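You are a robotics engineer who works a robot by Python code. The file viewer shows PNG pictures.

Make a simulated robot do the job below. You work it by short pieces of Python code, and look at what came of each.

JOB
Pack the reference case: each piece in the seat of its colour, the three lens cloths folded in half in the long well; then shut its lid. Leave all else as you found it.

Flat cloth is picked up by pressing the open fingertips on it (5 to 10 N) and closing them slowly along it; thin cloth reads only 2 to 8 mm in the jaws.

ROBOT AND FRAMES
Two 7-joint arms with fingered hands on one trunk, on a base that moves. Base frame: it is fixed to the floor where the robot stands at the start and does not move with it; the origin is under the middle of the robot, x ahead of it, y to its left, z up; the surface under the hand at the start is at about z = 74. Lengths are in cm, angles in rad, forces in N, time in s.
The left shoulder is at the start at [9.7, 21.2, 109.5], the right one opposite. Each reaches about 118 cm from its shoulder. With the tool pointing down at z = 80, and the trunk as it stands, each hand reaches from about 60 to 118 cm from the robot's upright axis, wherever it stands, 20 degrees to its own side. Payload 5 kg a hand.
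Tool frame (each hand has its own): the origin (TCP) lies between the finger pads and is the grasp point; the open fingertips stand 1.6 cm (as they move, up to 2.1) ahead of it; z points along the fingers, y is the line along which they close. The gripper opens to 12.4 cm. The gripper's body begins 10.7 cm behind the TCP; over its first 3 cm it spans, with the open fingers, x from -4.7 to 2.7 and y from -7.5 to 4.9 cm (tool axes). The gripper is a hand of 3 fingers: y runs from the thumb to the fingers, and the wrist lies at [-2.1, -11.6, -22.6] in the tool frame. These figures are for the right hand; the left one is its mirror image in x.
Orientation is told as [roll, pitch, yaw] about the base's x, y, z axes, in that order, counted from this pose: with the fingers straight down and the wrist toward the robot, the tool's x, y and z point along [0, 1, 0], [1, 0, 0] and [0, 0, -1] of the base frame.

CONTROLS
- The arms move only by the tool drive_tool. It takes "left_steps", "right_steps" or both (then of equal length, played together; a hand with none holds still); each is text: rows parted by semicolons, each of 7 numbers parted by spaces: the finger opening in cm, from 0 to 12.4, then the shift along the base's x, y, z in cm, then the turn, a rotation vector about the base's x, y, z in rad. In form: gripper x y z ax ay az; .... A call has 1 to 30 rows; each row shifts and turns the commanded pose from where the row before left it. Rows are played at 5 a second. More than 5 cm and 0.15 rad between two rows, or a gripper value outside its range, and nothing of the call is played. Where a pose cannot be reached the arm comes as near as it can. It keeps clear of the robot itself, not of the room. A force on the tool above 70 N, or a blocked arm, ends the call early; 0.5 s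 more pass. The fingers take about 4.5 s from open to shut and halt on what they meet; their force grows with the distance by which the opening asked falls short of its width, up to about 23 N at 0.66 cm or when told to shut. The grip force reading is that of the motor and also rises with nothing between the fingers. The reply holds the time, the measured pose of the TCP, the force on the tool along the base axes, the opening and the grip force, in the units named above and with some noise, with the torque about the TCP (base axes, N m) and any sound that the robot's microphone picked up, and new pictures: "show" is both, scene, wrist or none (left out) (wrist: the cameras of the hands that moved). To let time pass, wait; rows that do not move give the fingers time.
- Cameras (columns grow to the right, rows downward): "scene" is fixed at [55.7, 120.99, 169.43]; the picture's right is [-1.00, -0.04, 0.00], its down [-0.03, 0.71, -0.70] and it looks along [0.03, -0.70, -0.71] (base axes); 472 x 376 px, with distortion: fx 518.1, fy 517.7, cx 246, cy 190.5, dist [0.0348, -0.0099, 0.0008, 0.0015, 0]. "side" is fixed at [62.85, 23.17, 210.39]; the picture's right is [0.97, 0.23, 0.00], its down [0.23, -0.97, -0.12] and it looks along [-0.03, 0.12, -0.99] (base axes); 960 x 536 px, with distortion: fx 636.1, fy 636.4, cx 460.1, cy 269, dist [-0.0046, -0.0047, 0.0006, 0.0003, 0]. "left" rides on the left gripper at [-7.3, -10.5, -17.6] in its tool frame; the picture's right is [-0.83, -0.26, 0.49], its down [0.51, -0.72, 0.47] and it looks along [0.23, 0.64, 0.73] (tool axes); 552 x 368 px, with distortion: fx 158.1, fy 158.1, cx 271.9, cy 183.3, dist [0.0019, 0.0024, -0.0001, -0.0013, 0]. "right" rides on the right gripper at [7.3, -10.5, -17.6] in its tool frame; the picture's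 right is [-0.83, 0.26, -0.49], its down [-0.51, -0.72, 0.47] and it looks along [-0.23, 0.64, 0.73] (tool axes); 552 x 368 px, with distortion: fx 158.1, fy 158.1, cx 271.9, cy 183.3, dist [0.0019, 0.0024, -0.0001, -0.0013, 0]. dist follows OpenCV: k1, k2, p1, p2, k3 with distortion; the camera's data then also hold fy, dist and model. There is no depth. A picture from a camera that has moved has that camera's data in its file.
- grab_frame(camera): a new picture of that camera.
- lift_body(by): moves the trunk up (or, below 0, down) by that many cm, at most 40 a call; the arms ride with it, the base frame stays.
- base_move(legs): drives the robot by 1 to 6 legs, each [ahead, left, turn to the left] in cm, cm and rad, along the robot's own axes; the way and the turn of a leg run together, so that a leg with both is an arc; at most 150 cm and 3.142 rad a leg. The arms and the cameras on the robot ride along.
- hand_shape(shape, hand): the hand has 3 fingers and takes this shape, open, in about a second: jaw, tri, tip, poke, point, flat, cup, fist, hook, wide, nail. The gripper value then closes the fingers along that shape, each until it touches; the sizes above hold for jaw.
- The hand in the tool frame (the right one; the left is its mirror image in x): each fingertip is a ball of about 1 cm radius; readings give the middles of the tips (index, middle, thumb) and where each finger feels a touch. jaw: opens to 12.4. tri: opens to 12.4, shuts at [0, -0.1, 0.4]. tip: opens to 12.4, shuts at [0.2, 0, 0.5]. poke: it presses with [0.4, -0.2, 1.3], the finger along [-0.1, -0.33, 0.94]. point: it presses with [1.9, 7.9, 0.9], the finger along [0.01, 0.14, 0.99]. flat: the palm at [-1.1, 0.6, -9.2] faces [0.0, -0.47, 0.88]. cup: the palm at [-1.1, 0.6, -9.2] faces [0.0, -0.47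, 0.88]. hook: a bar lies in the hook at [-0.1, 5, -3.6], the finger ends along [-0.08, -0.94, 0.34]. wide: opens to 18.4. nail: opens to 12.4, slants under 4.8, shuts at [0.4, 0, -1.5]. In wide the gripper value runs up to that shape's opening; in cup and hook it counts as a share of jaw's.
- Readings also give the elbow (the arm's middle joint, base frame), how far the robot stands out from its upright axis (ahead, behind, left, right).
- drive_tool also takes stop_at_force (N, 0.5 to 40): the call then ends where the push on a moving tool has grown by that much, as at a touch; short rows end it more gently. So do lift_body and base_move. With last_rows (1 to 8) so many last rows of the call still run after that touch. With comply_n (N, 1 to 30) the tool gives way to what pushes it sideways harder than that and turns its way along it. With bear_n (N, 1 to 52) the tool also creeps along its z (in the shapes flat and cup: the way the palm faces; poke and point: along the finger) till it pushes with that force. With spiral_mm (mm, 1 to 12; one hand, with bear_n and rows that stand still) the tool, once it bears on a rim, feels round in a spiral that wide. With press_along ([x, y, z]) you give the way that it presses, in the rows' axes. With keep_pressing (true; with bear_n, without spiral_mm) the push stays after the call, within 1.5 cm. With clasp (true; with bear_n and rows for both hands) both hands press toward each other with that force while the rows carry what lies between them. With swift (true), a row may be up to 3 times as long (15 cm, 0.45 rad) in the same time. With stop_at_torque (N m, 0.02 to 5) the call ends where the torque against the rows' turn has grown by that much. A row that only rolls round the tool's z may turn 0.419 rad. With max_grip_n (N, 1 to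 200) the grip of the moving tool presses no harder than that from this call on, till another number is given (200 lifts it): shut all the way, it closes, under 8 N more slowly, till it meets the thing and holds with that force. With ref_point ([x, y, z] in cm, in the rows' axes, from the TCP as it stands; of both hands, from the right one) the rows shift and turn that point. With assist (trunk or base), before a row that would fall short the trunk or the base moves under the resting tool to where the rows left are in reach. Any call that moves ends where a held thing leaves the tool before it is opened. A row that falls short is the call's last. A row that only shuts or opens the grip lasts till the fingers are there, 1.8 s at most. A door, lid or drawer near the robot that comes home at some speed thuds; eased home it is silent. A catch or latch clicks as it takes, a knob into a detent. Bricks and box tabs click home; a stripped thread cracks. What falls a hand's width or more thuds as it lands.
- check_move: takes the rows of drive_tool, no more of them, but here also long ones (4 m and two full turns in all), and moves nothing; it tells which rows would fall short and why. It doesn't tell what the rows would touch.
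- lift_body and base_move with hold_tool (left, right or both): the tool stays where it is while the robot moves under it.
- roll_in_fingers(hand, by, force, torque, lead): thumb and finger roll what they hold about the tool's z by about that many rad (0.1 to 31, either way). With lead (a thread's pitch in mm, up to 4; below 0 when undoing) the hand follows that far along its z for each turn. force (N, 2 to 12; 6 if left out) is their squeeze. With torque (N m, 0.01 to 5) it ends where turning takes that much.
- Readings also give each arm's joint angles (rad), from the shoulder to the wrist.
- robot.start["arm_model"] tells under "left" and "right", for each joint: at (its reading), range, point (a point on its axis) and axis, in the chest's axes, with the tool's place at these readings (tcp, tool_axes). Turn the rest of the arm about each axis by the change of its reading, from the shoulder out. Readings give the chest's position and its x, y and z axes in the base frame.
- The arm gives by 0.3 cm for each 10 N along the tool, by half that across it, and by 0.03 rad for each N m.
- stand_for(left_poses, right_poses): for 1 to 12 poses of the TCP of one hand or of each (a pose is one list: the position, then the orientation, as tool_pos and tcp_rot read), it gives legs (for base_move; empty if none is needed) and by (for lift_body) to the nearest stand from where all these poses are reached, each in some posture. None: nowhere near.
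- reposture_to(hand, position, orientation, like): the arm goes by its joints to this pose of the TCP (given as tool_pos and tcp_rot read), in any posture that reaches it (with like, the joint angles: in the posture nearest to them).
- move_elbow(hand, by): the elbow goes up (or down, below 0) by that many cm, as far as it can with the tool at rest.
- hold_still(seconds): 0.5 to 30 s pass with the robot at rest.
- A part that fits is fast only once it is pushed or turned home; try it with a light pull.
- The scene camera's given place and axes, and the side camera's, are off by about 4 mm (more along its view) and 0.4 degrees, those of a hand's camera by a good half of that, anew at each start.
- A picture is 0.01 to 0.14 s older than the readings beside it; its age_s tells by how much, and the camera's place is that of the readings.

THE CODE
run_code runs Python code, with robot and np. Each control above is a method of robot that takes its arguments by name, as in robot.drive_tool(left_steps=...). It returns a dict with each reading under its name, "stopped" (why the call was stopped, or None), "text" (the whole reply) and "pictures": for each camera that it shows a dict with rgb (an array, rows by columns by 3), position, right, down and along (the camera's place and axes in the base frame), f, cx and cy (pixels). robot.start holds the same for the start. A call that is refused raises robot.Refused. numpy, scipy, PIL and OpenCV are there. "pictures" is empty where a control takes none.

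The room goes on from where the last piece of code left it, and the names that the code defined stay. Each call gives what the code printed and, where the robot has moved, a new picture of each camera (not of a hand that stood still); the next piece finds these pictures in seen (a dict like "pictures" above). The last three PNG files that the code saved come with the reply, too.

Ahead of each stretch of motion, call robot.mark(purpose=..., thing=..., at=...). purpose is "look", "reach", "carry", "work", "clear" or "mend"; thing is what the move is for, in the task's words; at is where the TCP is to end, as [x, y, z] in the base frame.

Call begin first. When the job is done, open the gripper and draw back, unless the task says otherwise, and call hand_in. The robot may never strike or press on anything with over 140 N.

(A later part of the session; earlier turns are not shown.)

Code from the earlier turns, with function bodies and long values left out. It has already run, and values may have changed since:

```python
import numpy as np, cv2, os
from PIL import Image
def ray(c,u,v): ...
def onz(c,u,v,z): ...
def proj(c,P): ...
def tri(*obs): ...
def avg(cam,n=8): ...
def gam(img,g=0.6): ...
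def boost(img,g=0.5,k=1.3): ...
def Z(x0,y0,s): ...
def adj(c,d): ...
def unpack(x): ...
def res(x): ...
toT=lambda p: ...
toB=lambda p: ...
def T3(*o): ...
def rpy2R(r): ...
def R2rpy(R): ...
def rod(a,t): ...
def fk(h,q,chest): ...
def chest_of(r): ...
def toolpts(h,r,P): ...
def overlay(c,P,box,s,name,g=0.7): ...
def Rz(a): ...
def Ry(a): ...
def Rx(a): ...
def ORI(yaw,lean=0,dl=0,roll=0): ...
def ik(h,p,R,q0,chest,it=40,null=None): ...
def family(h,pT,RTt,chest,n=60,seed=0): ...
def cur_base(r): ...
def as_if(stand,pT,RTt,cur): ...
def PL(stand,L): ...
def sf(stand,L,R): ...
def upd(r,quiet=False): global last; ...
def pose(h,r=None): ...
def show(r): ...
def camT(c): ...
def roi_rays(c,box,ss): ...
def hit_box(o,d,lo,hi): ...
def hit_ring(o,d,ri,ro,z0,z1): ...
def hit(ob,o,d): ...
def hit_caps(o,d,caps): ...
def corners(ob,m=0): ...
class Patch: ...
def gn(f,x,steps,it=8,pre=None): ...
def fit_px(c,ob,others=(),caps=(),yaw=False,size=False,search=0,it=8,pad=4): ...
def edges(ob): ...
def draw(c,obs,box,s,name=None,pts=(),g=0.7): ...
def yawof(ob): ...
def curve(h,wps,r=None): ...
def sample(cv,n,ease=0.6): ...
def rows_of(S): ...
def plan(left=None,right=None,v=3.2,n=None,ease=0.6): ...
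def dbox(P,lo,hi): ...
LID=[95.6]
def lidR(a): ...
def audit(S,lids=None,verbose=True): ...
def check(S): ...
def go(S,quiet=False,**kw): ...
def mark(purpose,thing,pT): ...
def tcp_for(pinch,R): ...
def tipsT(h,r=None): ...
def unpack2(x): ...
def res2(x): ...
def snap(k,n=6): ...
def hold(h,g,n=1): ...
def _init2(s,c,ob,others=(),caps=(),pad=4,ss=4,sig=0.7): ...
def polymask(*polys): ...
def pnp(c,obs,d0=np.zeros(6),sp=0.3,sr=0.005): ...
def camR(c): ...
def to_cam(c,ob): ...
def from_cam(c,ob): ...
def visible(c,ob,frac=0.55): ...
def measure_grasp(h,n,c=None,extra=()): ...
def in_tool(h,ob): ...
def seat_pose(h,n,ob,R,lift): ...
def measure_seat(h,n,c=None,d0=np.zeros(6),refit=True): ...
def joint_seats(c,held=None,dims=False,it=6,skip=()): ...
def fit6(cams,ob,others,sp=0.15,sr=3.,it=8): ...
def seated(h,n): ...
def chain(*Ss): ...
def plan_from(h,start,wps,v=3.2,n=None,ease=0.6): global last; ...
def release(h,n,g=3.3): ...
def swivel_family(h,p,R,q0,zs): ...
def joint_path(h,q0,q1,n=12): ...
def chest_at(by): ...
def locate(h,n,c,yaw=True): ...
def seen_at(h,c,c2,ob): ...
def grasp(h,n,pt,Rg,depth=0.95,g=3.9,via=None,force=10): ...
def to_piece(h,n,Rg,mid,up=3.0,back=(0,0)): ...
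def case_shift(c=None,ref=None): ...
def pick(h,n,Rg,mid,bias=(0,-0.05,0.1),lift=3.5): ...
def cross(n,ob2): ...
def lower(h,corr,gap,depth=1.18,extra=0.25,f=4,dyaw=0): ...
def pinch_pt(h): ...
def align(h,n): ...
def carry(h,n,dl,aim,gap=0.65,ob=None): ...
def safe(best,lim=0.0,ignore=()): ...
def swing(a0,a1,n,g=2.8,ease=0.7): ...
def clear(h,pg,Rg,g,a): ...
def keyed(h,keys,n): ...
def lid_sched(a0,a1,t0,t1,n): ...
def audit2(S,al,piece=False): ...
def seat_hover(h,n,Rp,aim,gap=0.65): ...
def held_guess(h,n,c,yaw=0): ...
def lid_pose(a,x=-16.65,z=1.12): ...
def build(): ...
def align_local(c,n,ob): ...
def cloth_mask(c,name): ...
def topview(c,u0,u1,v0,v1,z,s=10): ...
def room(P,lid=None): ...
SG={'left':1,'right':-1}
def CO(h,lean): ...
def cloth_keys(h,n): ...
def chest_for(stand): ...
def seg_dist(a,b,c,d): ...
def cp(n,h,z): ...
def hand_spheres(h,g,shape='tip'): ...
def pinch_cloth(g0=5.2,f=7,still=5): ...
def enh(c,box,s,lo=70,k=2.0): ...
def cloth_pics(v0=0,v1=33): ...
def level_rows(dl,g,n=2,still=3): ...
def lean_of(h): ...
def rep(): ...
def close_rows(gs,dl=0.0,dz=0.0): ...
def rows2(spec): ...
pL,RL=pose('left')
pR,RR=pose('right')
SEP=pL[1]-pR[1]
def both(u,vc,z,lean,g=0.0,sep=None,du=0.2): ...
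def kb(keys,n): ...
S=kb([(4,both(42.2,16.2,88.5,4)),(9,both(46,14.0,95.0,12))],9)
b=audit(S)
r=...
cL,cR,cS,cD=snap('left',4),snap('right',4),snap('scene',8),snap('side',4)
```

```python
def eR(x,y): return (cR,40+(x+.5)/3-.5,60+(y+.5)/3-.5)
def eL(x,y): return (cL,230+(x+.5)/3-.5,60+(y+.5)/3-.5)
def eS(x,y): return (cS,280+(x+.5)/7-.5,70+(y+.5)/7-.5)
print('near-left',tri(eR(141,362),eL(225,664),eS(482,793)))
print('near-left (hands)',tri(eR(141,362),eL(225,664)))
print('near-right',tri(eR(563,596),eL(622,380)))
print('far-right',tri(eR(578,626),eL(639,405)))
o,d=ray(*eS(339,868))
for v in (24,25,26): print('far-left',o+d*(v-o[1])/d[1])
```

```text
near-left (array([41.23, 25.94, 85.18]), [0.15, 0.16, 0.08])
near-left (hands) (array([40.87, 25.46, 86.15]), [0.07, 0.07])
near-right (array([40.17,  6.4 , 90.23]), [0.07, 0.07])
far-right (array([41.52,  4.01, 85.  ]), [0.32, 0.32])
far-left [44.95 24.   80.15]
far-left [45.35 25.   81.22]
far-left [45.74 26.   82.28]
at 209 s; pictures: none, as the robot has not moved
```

```python
print(LID)
def clear_at(h,p,R,g):
    sp=hand_spheres(h,g,'jaw');P=p+sp[:,:3]@R.T
    return {k:(round(float((d-sp[:,3]).min()),1),int((d-sp[:,3]).argmin())) for k,d in room(P,None).items() if (d-sp[:,3]).min()<3}
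for lean in (0,6,12,18):
    for u in (68.5,69.5,70.5):
        w=both(u,13,77.3,lean)
        print(lean,u,[clear_at('left',*w['left'][:2],g) for g in (0,2)])
```

```text
[95.6]
0 68.5 [{'table': (1.6, 17), 'case': (0.5, 19), 'lid': (-0.1, 19)}, {'table': (1.6, 17), 'case': (-0.3, 18), 'lid': (-0.4, 19)}]
0 69.5 [{'table': (1.6, 17), 'case': (-0.4, 18), 'lid': (-0.4, 19)}, {'table': (1.6, 17), 'case': (-1.3, 18), 'lid': (-0.3, 19)}]
0 70.5 [{'table': (1.6, 17), 'case': (-1.4, 18), 'lid': (-0.5, 19)}, {'table': (1.6, 17), 'case': (-1.1, 14), 'lid': (-1.1, 19)}]
6 68.5 [{'table': (1.7, 10), 'case': (0.8, 18), 'lid': (0.6, 19)}, {'table': (1.6, 10), 'case': (-0.0, 18), 'lid': (0.3, 19)}]
6 69.5 [{'table': (1.7, 10), 'case': (-0.2, 18), 'lid': (0.1, 19)}, {'table': (1.6, 10), 'case': (-1.0, 18), 'lid': (0.1, 19)}]
6 70.5 [{'table': (1.7, 10), 'case': (-1.2, 18), 'lid': (0.0, 19)}, {'table': (1.6, 10), 'case': (-0.9, 14), 'lid': (-0.6, 19)}]
12 68.5 [{'table': (1.6, 10), 'case': (1.0, 18), 'lid': (1.3, 19)}, {'table': (1.4, 10), 'case': (0.2, 18), 'lid': (1.0, 19)}]
12 69.5 [{'table': (1.6, 10), 'case': (0.0, 18), 'lid': (0.7, 19)}, {'table': (1.4, 10), 'case': (-0.8, 18), 'lid': (0.2, 18)}]
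12 70.5 [{'table': (1.6, 10), 'case': (-1.0, 18), 'lid': (0.1, 18)}, {'table': (1.4, 10), 'case': (-1.0, 18), 'lid': (-0.5, 18)}]
18 68.5 [{'table': (1.5, 10), 'case': (1.3, 18), 'lid': (1.9, 19)}, {'table': (1.2, 10), 'case': (0.5, 18), 'lid': (1.3, 18)}]
18 69.5 [{'table': (1.5, 10), 'case': (0.3, 18), 'lid': (1.1, 18)}, {'table': (1.2, 10), 'case': (-0.5, 18), 'lid': (0.3, 18)}]
18 70.5 [{'table': (1.5, 10), 'case': (-0.7, 18), 'lid': (0.2, 18)}, {'table': (1.2, 10), 'case': (-1.1, 18), 'lid': (-0.6, 18)}]
at 209 s; pictures: none, as the robot has not moved
```

```python
S=kb([(3,both(51.5,13.3,95.3,12)),(6,both(57.3,13,94.8,10)),(8,both(58.7,13,92.5,9)),(11,both(58.9,13,88.2,8))],11)
print([rows_of(L)[1] for L in S.values()]);b=audit(S)
def well_pics():
    cD=snap('side',6);tv,U,Vv=topview(cD,52,78,-5,31,75.0,s=18)
    Image.fromarray(np.clip((tv.astype(float)-30)*1.4,0,255).astype(np.uint8)).save('a.png')
    Image.fromarray(np.hstack([enh(snap('left',4),(230,90,480,340),3,20,1.4),enh(snap('right',4),(60,70,310,320),3,25,1.4)])).save('b.png')
    Image.fromarray(enh(snap('scene',8),(185,90,315,240),6,15,1.4)).save('c.png')
if safe(b):
    mark('carry','white lens cloth',[68.4,22.4,77.8])
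    r=go(S,True);print(r['stopped']);rep();well_pics()
```

```text
[np.True_, np.True_]
left 11 rows; ik err 0.00 end q [ 0.58  0.19 -0.4   1.81  0.08 -1.3   0.31] end elbow [ 8.12 44.02 91.96] min elbow z 90 {}
right 11 rows; ik err 0.00 end q [ 1.47  0.77 -1.71  1.84  0.42 -0.98  1.36] end elbow [ 23.92 -36.88 122.65] min elbow z 123 {}
None
left [59.08 22.37 88.16] lean 8.2 F [ 0.41  0.02 -0.5 ] M [-0.02  0.04 -0.02] open 0.0 grip 6.9 touch [None, None, [-0.3, -1.91, 1.71]]
   tips [[59.39, 21.57, 87.72], [59.39, 23.88, 87.81], [57.85, 22.63, 87.54]]
right [58.75  3.66 88.23] lean 8.2 F [-0.34  0.37  0.1 ] M [-0.06 -0.03 -0.05] open 0.0 grip 7.5 touch [None, None, [0.47, -1.69, 1.68]]
   tips [[59.5, 4.5, 87.92], [59.18, 2.27, 87.82], [57.86, 3.54, 87.51]]
at 213 s; pictures: scene, right, left, side, a.png, b.png, c.png
```

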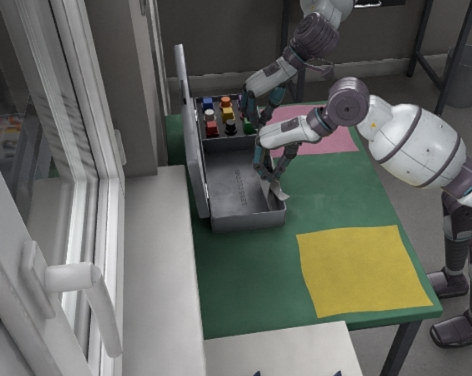

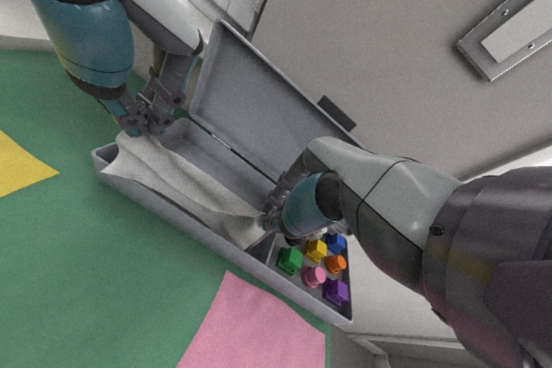

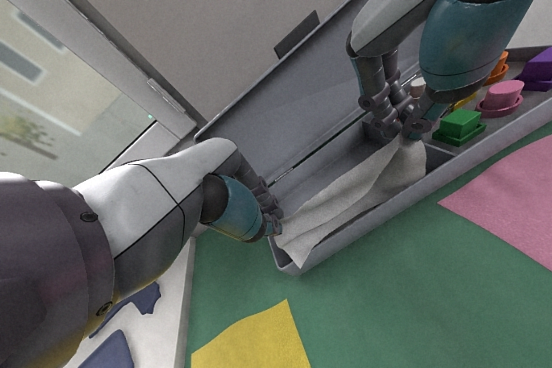

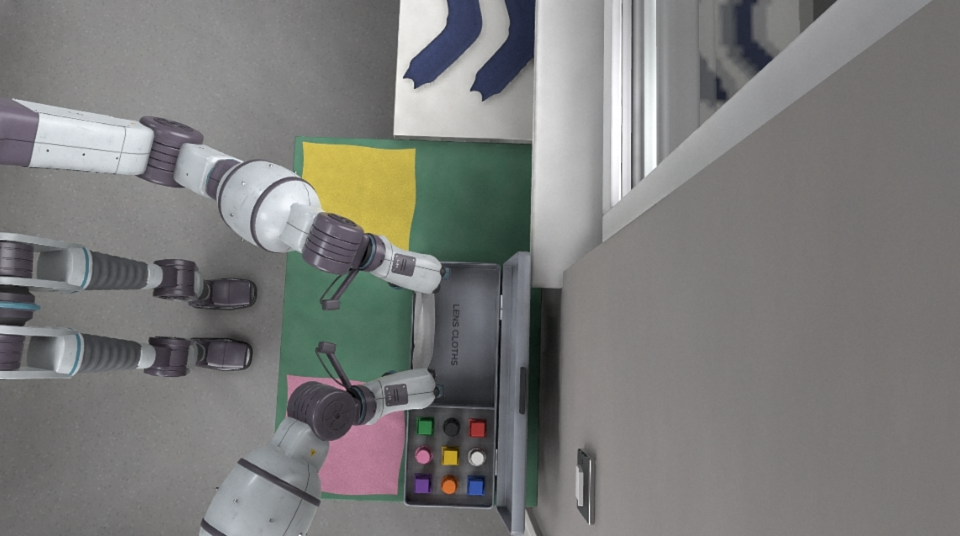

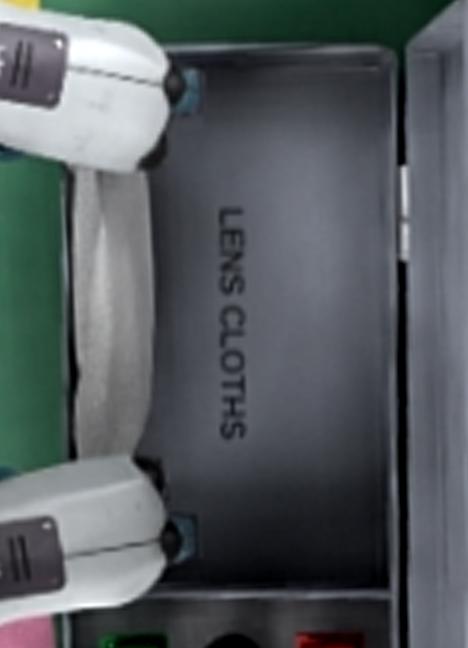

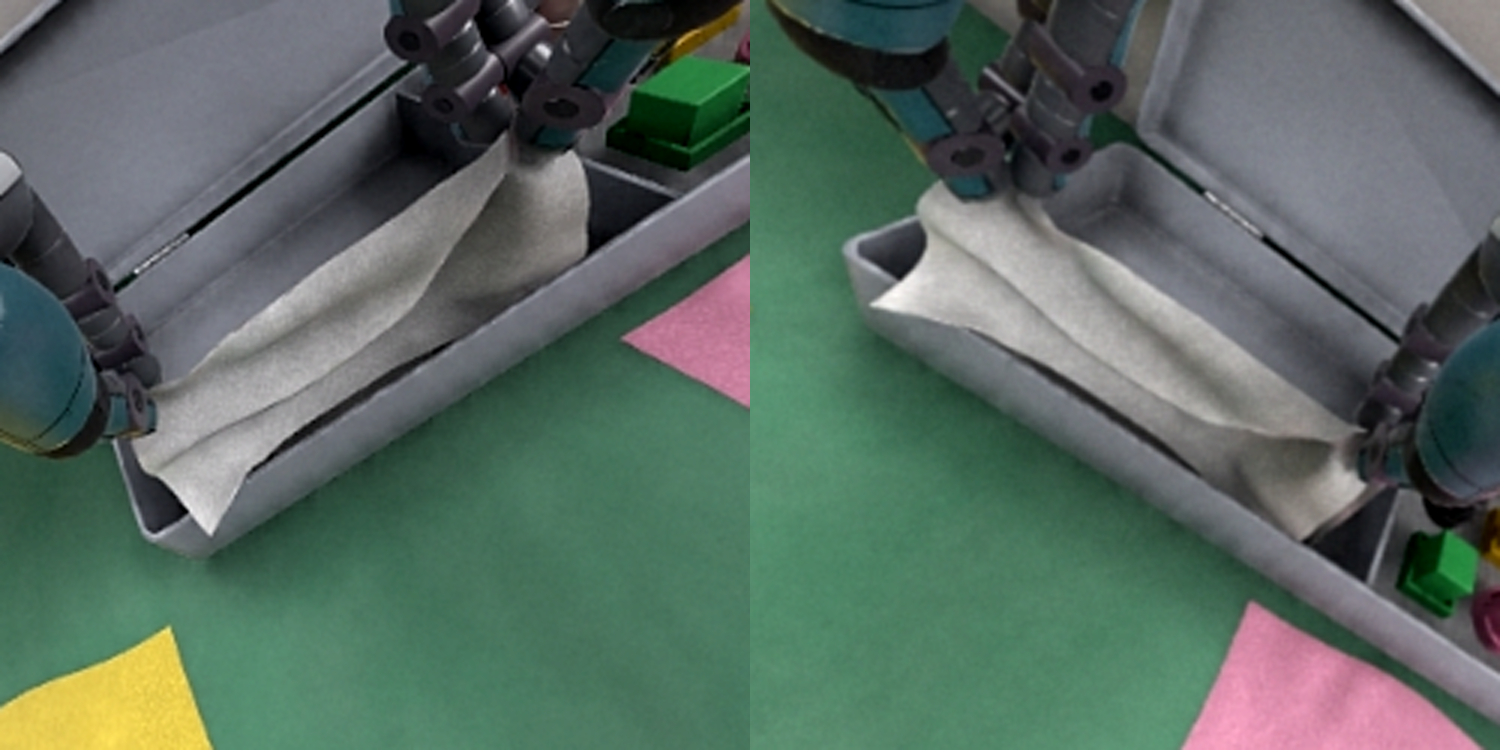

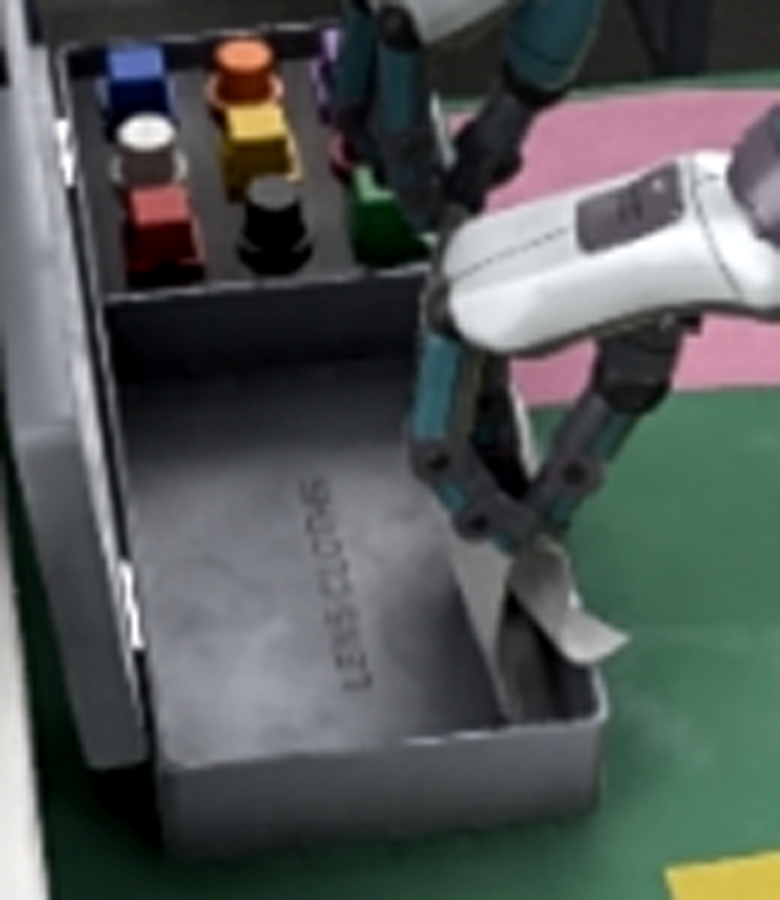

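```python
for z in (78,79,80):
    for u in (68.5,69.2,70):
        w=both(u,13,z,13);print(z,u,[clear_at('left',*w['left'][:2],g) for g in (0,1.8)])
S=kb([(3,both(61.9,13,86.7,9)),(6,both(65.2,13,84.1,11)),(8,both(67.4,13,81.6,12)),(11,both(68.8,13,78.9,13))],11)
b=audit(S)
if safe(b):
    r=go(S,True);print(r['stopped']);rep();well_pics()
```

```text
78 68.5 [{'table': (2.2, 10), 'case': (1.1, 18), 'lid': (1.8, 18)}, {'table': (2.0, 10), 'case': (0.4, 18), 'lid': (1.1, 18)}]
78 69.2 [{'table': (2.2, 10), 'case': (0.4, 18), 'lid': (1.1, 18)}, {'table': (2.0, 10), 'case': (-0.2, 18), 'lid': (0.4, 18)}]
78 70 [{'table': (2.2, 10), 'case': (-0.3, 18), 'lid': (0.3, 18)}, {'table': (2.0, 10), 'case': (-0.6, 18), 'lid': (-0.4, 18)}]
79 68.5 [{'case': (1.5, 18), 'lid': (1.9, 18)}, {'case': (1.0, 18), 'lid': (1.2, 18)}]
79 69.2 [{'case': (0.9, 18), 'lid': (1.2, 18)}, {'case': (0.6, 18), 'lid': (0.6, 18)}]
79 70 [{'case': (0.4, 18), 'lid': (0.4, 18)}, {'case': (0.0, 17), 'lid': (-0.1, 18)}]
80 68.5 [{'case': (2.1, 18), 'lid': (2.2, 18)}, {'case': (1.5, 17), 'lid': (1.7, 18)}]
80 69.2 [{'case': (1.7, 18), 'lid': (1.6, 18)}, {'case': (0.8, 17), 'lid': (1.1, 18)}]
80 70 [{'case': (0.9, 17), 'lid': (1.0, 18)}, {'case': (0.0, 17), 'lid': (0.7, 18)}]
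left 11 rows; ik err 0.00 end q [ 0.67  0.16 -0.45  1.41  0.04 -0.92  0.33] end elbow [12.12 42.49 93.89] min elbow z 92 {'table': (3.1, 11, 10), 'case': (1.1, 11, 18), 'lid': (1.6, 11, 18)}
right 11 rows; ik err 0.00 end q [ 1.35  0.61 -1.69  1.44  0.26 -0.75  1.39] end elbow [ 26.25 -30.41 117.01] min elbow z 117 {'table': (3.1, 11, 10), 'case': (1.5, 11, 18), 'lid': (2.0, 11, 18)}
None
left [69.01 22.34 78.95] lean 13.0 F [ 0.37 -0.17  0.  ] M [ 0.01  0.03 -0.01] open 0.0 grip 6.6 touch [None, None, [-0.3, -1.91, 1.71]]
   tips [[69.34, 21.54, 78.53], [69.37, 23.85, 78.63], [67.84, 22.62, 78.23]]
right [68.59  3.62 79.01] lean 13.3 F [-0.49  0.61  0.2 ] M [-0.08 -0.06 -0.08] open 0.0 grip 7.2 touch [None, None, [0.47, -1.69, 1.68]]
   tips [[69.37, 4.45, 78.77], [69.06, 2.23, 78.64], [67.77, 3.49, 78.21]]
at 216 s; pictures: scene, right, left, side, a.png, b.png, c.png
```

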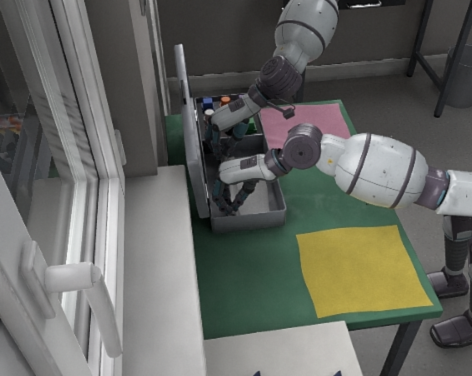

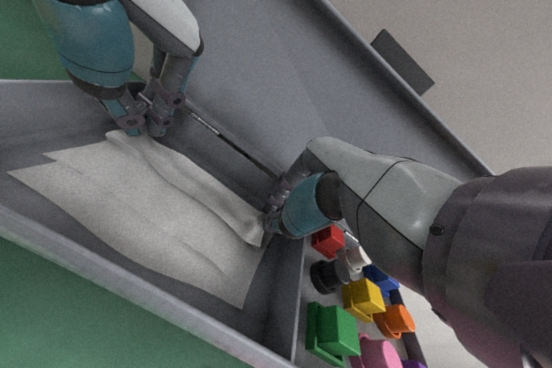

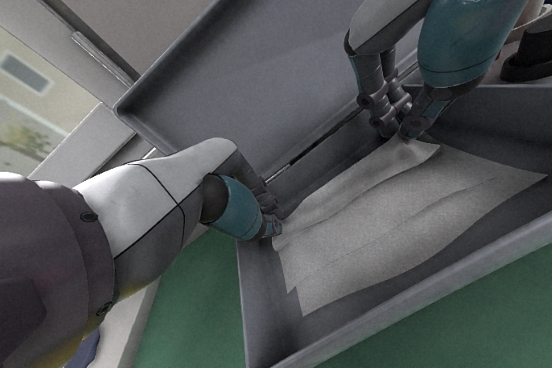

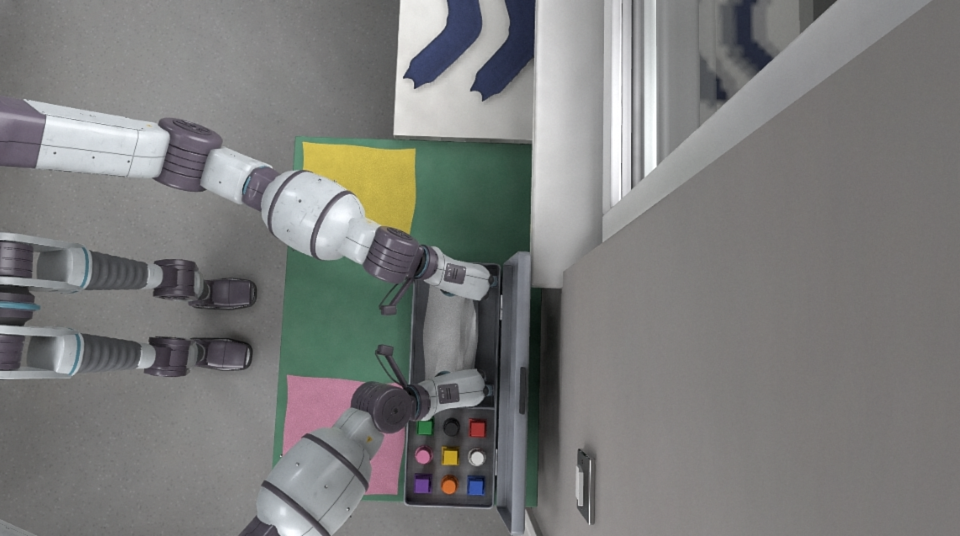

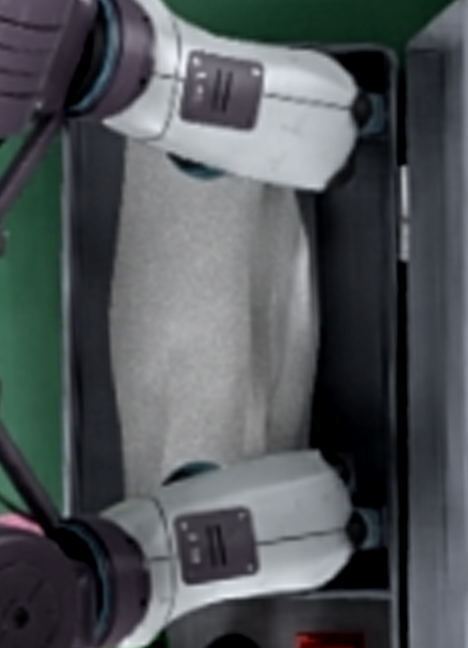

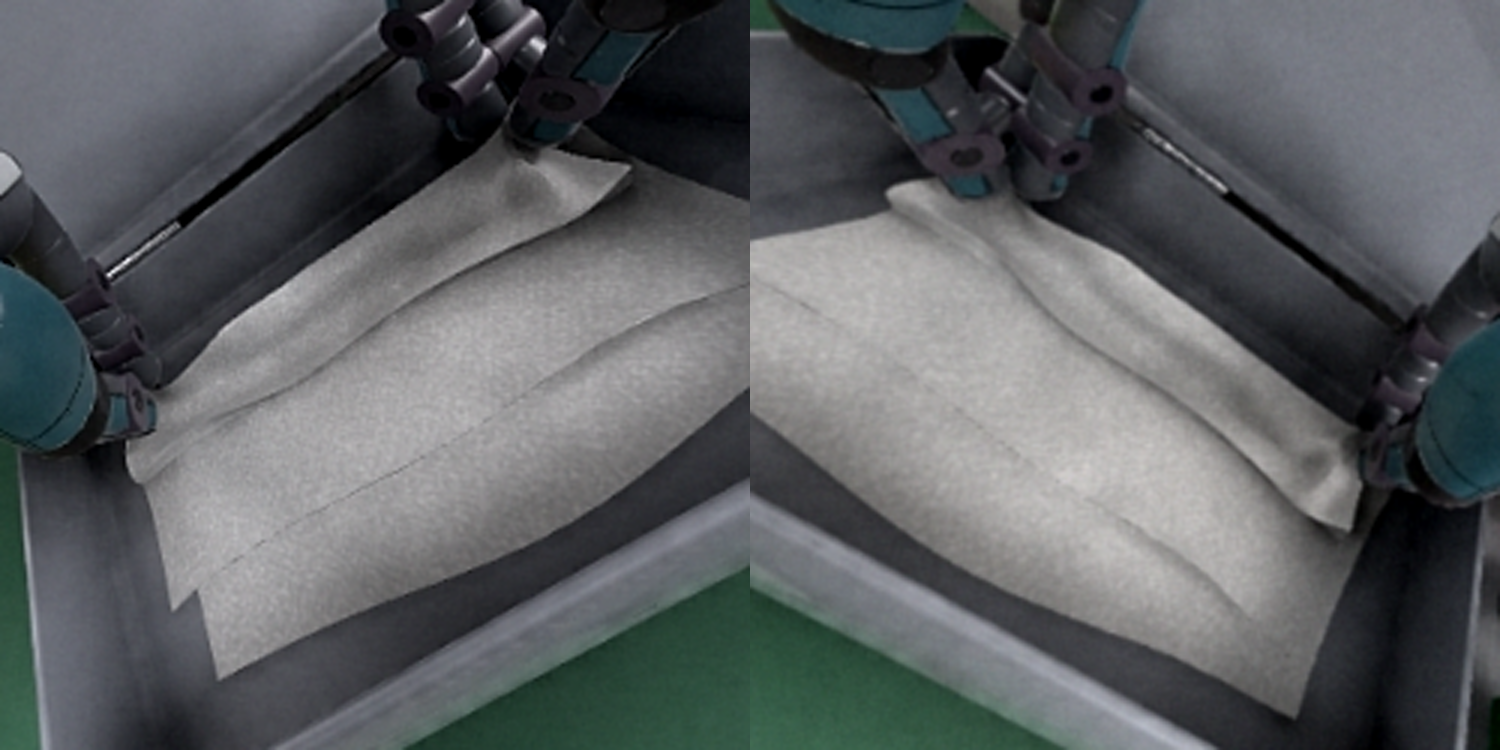

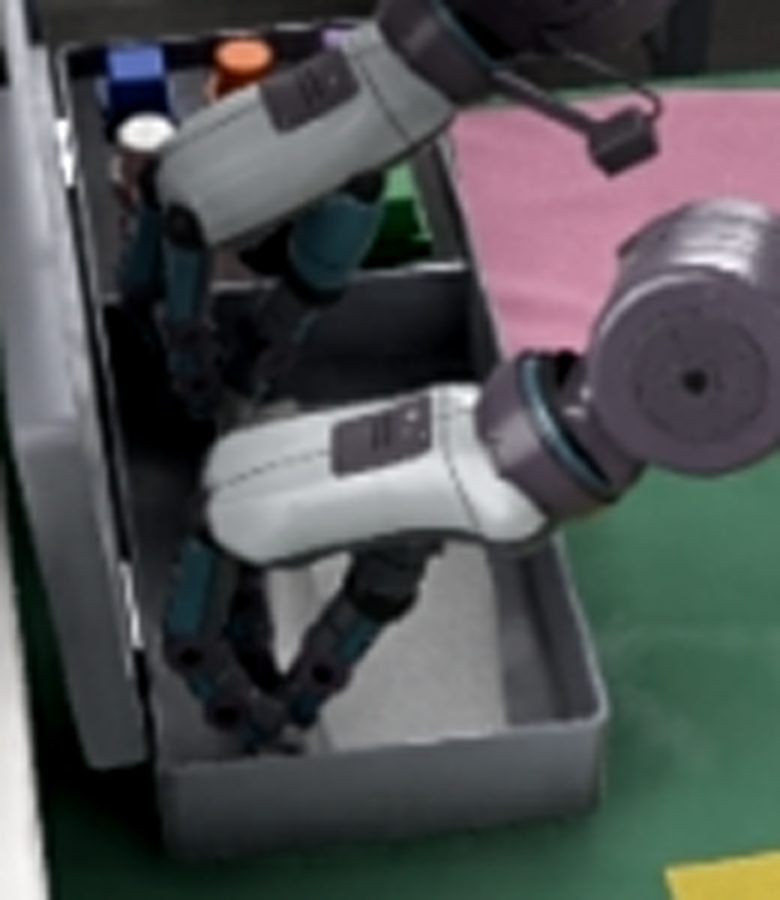

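```python
S=kb([(3,both(69.0,13,78.7,13,1.7)),(4,both(69.0,13,78.8,13,1.8)),(7,both(68.6,13,83.0,13,2.0))],7)
b=audit(S)
if safe(b):
    mark('clear','white lens cloth',[68.8,22.4,83])
    r=go(S,True);print(r['stopped']);rep();well_pics()
```

```text
left 7 rows; ik err 0.00 end q [ 0.71  0.21 -0.5   1.49  0.08 -1.    0.38] end elbow [13.33 44.67 94.92] min elbow z 95 {'sill': (4.8, 7, 19), 'table': (2.8, 3, 10), 'case': (0.4, 3, 18), 'lid': (0.7, 4, 18)}
right 7 rows; ik err 0.00 end q [ 1.41  0.64 -1.7   1.52  0.31 -0.8   1.36] end elbow [ 26.48 -31.79 119.33] min elbow z 117 {'table': (2.8, 3, 10), 'case': (0.7, 3, 18), 'lid': (1.1, 4, 18)}
None
left [68.84 22.4  82.99] lean 12.9 F [ 0.37 -0.17 -0.2 ] M [0.02 0.03 0.  ] open 1.81 grip 0.1 touch [None, None, [-0.3, -1.91, 1.71]]
   tips [[70.64, 21.24, 82.96], [70.93, 23.75, 83.03], [67.02, 22.59, 82.27]]
right [68.41  3.58 82.98] lean 12.7 F [-0.49  0.61  0.4 ] M [-0.09 -0.02 -0.09] open 2.15 grip 0.0 touch [None, None, [0.47, -1.69, 1.68]]
   tips [[70.28, 4.62, 82.98], [70.57, 2.46, 83.08], [66.48, 3.27, 82.27]]
at 218 s; pictures: scene, right, left, side, a.png, b.png, c.png
```

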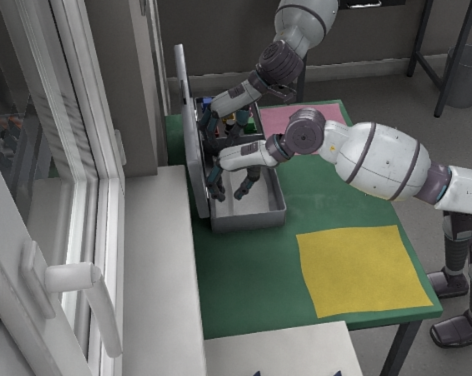

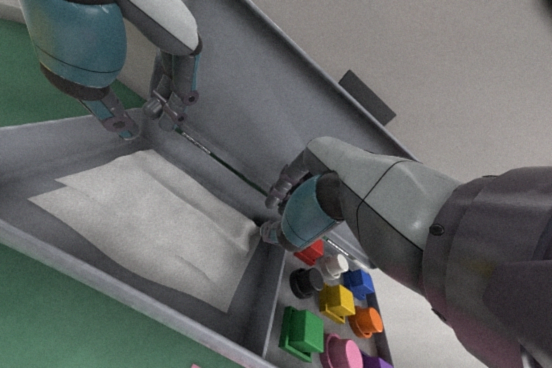

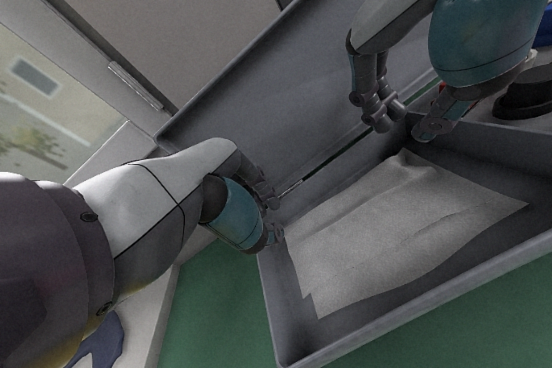

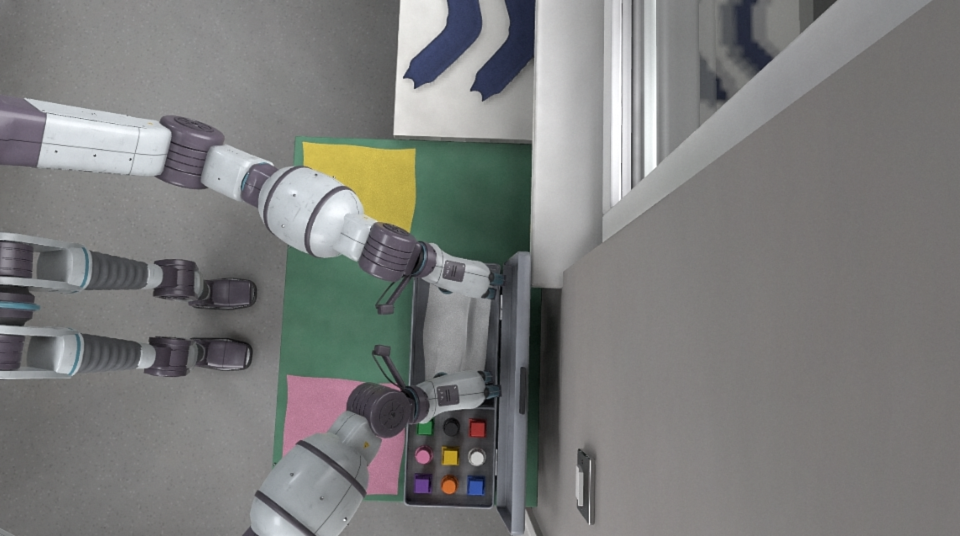

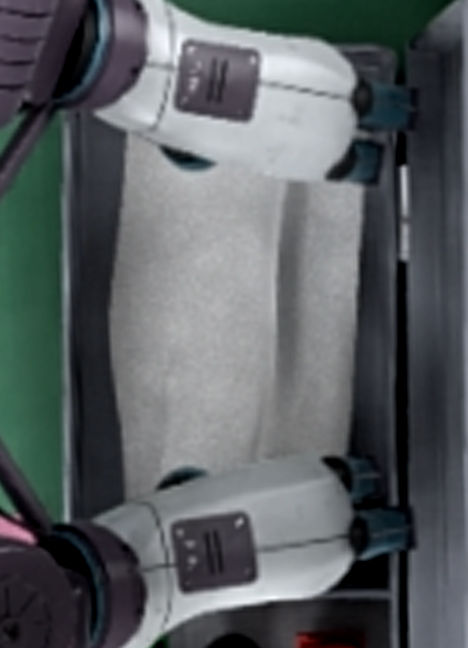

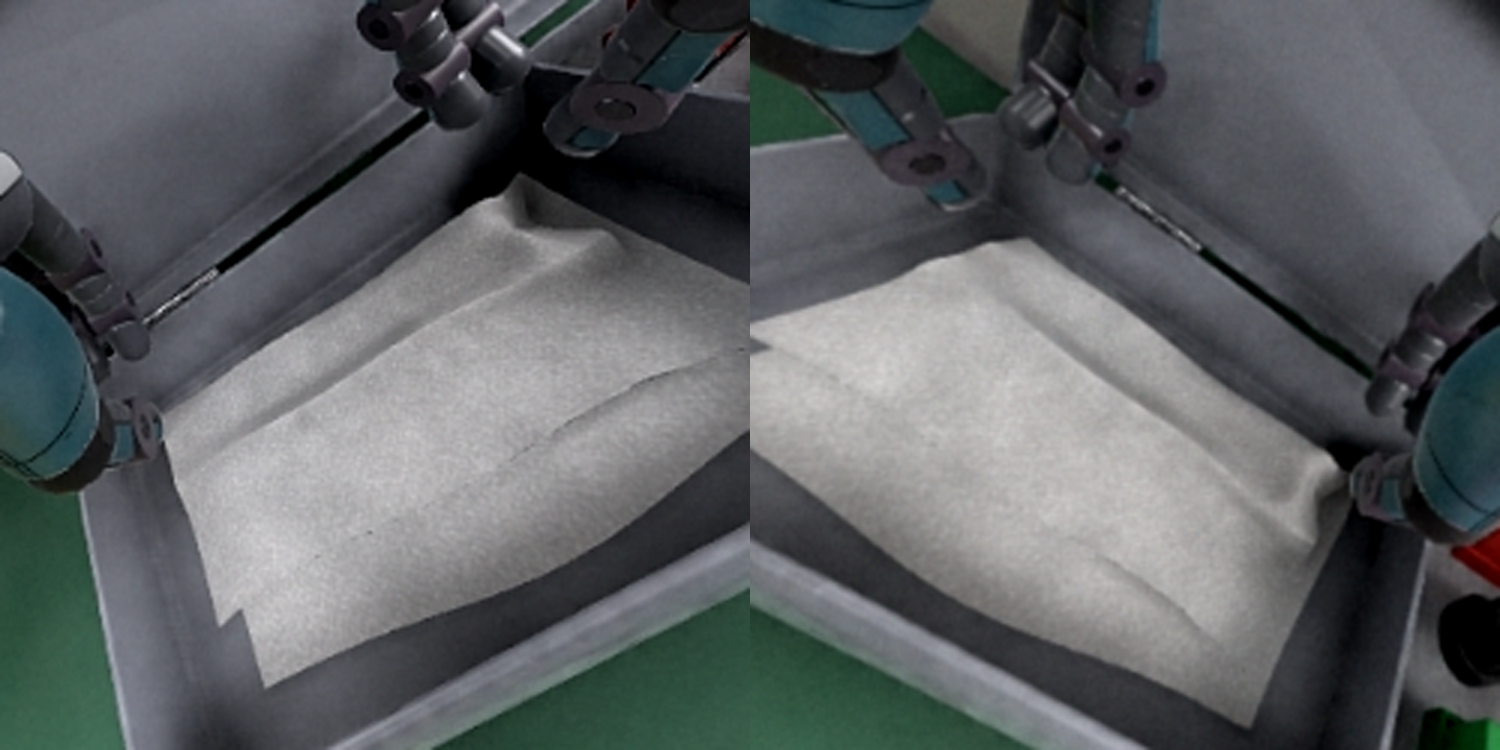

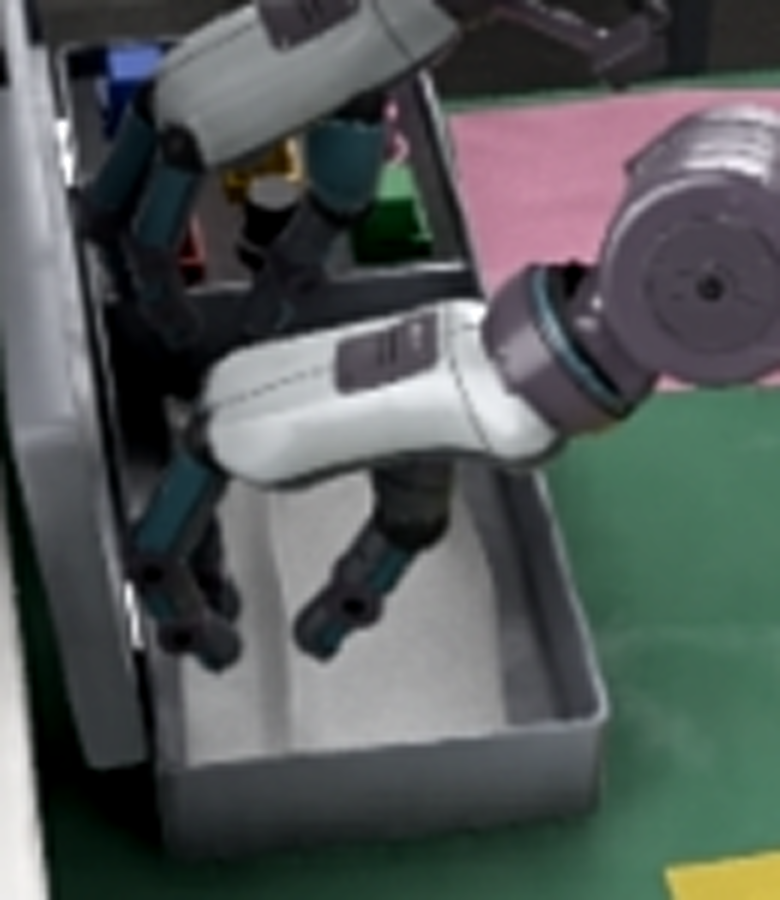

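```python
def ortho(c,u0,u1,v0,v1,z,s=24,lo=30,k=1.8):
    tv,U,Vv=topview(c,u0,u1,v0,v1,z,s=s);tv=np.clip((tv.astype(float)-lo)*k,0,255).astype(np.uint8).copy()
    for u in range(int(np.ceil(u0)),int(u1)+1,2):
        x=int((u-u0)*s);cv2.line(tv,(x,0),(x,10),(255,255,0),1);cv2.putText(tv,str(u),(x-8,22),0,0.4,(255,255,0),1)
    for v in range(int(np.ceil(v0)),int(v1)+1,2):
        y=int((v1-v)*s);cv2.line(tv,(0,y),(10,y),(255,255,0),1);cv2.putText(tv,str(v),(12,y+4),0,0.4,(255,255,0),1)
    return tv
def well_ortho(z=74.9,lo=30,k=1.8):
    Image.fromarray(np.hstack([ortho(snap(k_,8),55,75,-3,29,z,24,lo,k) for k_ in ('left','right','side')])).save('a.png')
well_ortho()
```

```text
at 218 s; pictures: a.png
```

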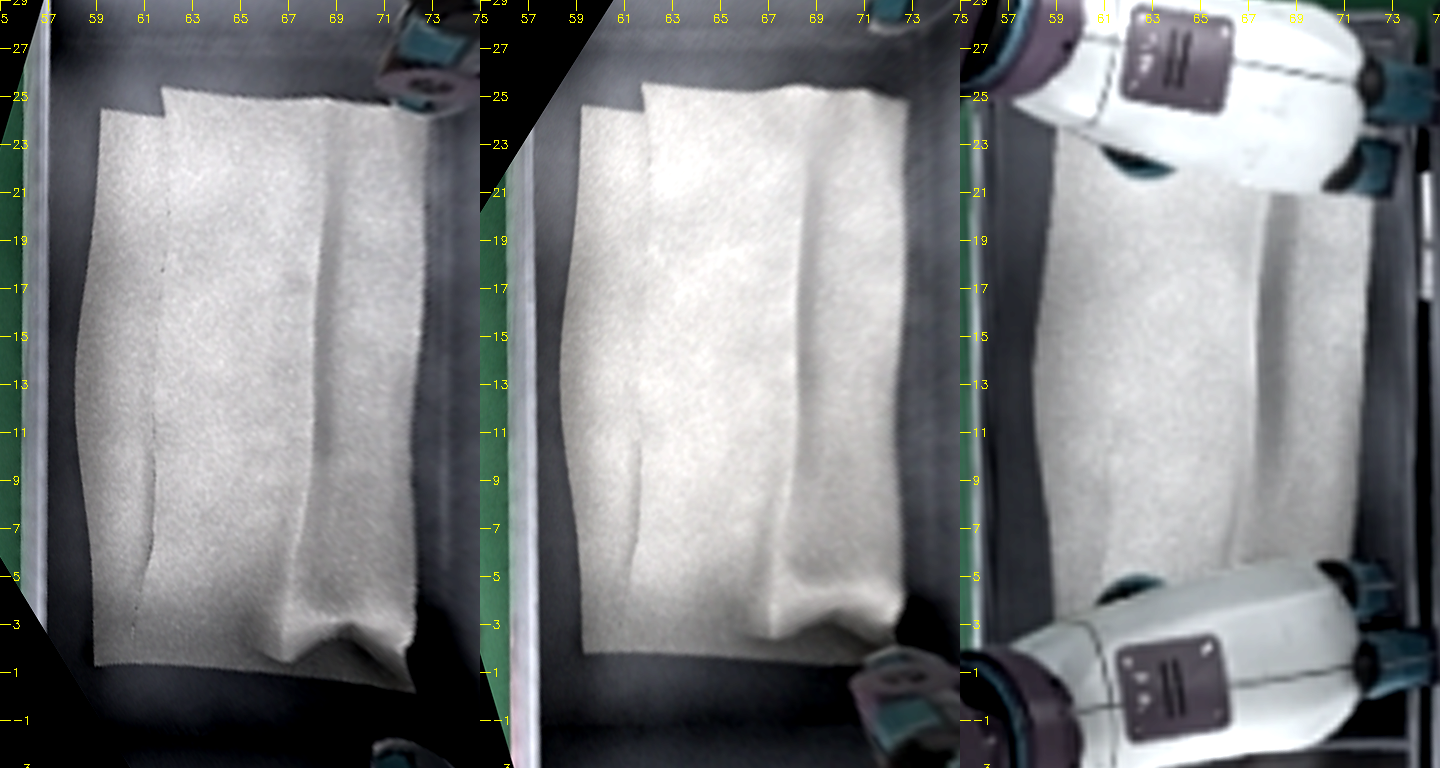

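```python
w0=both(65.7,13.4,76.7,2.5,2.0,sep=17.4,du=0.25)
w1=both(63.1,12.9,76.2,2.5,2.0,sep=17.4,du=0.0)
for h in ('left','right'): print(h,clear_at(h,*w0[h]),clear_at(h,*w1[h]))
def camgap(w):
    P={h:w[h][0]+w[h][1]@np.array([-7.3*SG[h],-10.5,-17.6]) for h in w};return P['left']-P['right']
print(SG,camgap(w0),camgap(both(68.6,13,83,13)))
S=kb([(3,both(66.3,13.3,79.5,6,2.0,sep=17.7)),(6,w0)],6);b=audit(S);check(S)
```

```text
left {'table': (1.1, 10), 'case': (1.5, 19), 'lid': (1.9, 19)} {'table': (0.6, 10), 'case': (1.5, 12)}
right {'table': (1.1, 10), 'case': (1.9, 19), 'lid': (2.4, 19)} {'table': (0.6, 10), 'case': (1.5, 12)}
{'left': 1, 'right': -1} [0.5  5.86 0.  ] [0.4  7.22 0.  ]
left 6 rows; ik err 0.00 end q [ 0.71  0.2  -0.51  1.39  0.16 -1.08  0.35] end elbow [13.48 43.76 94.8 ] min elbow z 95 {'sill': (4.8, 0, 19), 'table': (1.1, 6, 10), 'case': (1.5, 6, 19), 'lid': (1.9, 6, 19)}
right 6 rows; ik err 0.00 end q [ 1.4   0.58 -1.76  1.43  0.54 -0.77  1.26] end elbow [ 27.62 -29.36 118.3 ] min elbow z 118 {'table': (1.1, 6, 10), 'case': (1.9, 6, 19), 'lid': (2.4, 6, 19)}
check: every row is in reach
left fingertips at the last pose, as now bent (base frame): [[62.5, 33.5, 76.2], [62.3, 36.0, 76.3], [58.5, 34.2, 76.3]]
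right fingertips at the last pose, as now bent (base frame): [[64.9, 18.5, 76.3], [65.7, 16.3, 76.3], [61.4, 16.4, 76.2]]
at 218 s; pictures: scene, side
```

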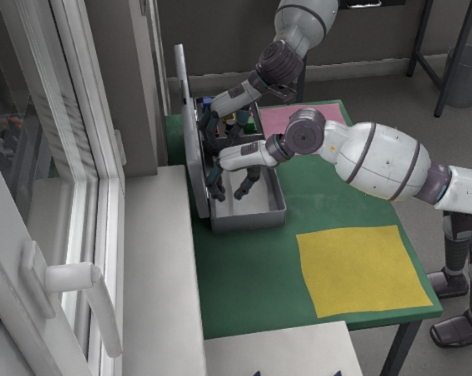

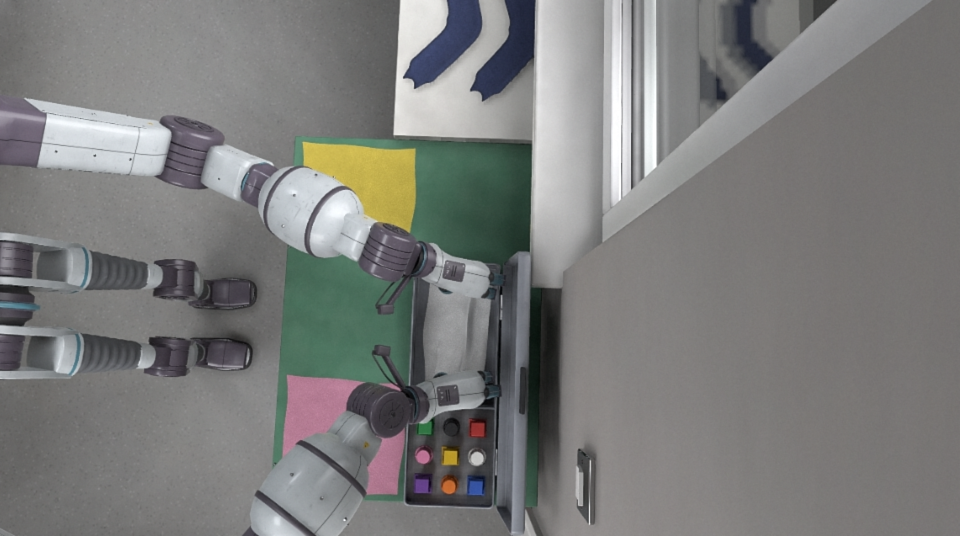

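```python
def slide_rows(d,g,n,still=0):
    dp=toB(np.array([d[0],d[1],0.0]))/n
    return '; '.join(['%.2f 0 0 0 0 0 0'%g]*still+['%.2f %.3f %.3f 0 0 0 0'%(g,dp[0],dp[1])]*n)
if safe(b):
    mark('work','white lens cloth',w1['left'][0])
    r=go(S,True);print(r['stopped'])
    r=robot.drive_tool(left_steps=slide_rows((-1.35,-0.3),2.0,4,2),right_steps=slide_rows((-1.1,-0.25),2.0,4,2),bear_n=3);upd(r,True);print(r['stopped']);rep();well_ortho()
```

```text
None
None
left [64.66 21.76 76.63] lean 2.5 F [ 1.31 -0.05  3.8 ] M [0.05 0.17 0.  ] open 1.79 grip 0.0 touch [None, None, [-0.3, -1.91, 1.71]]
   tips [[66.42, 20.59, 76.28], [66.72, 23.1, 76.28], [62.57, 22.09, 76.16]]
right [64.38  4.42 76.51] lean 2.4 F [-0.02  0.41  1.9 ] M [-0.04 -0.01 -0.04] open 1.78 grip 1.1 touch [None, None, [0.47, -1.69, 1.68]]
   tips [[66.0, 5.44, 76.1], [66.41, 3.23, 76.2], [62.91, 4.21, 76.31]]
at 222 s; pictures: scene, right, left, side, a.png
```

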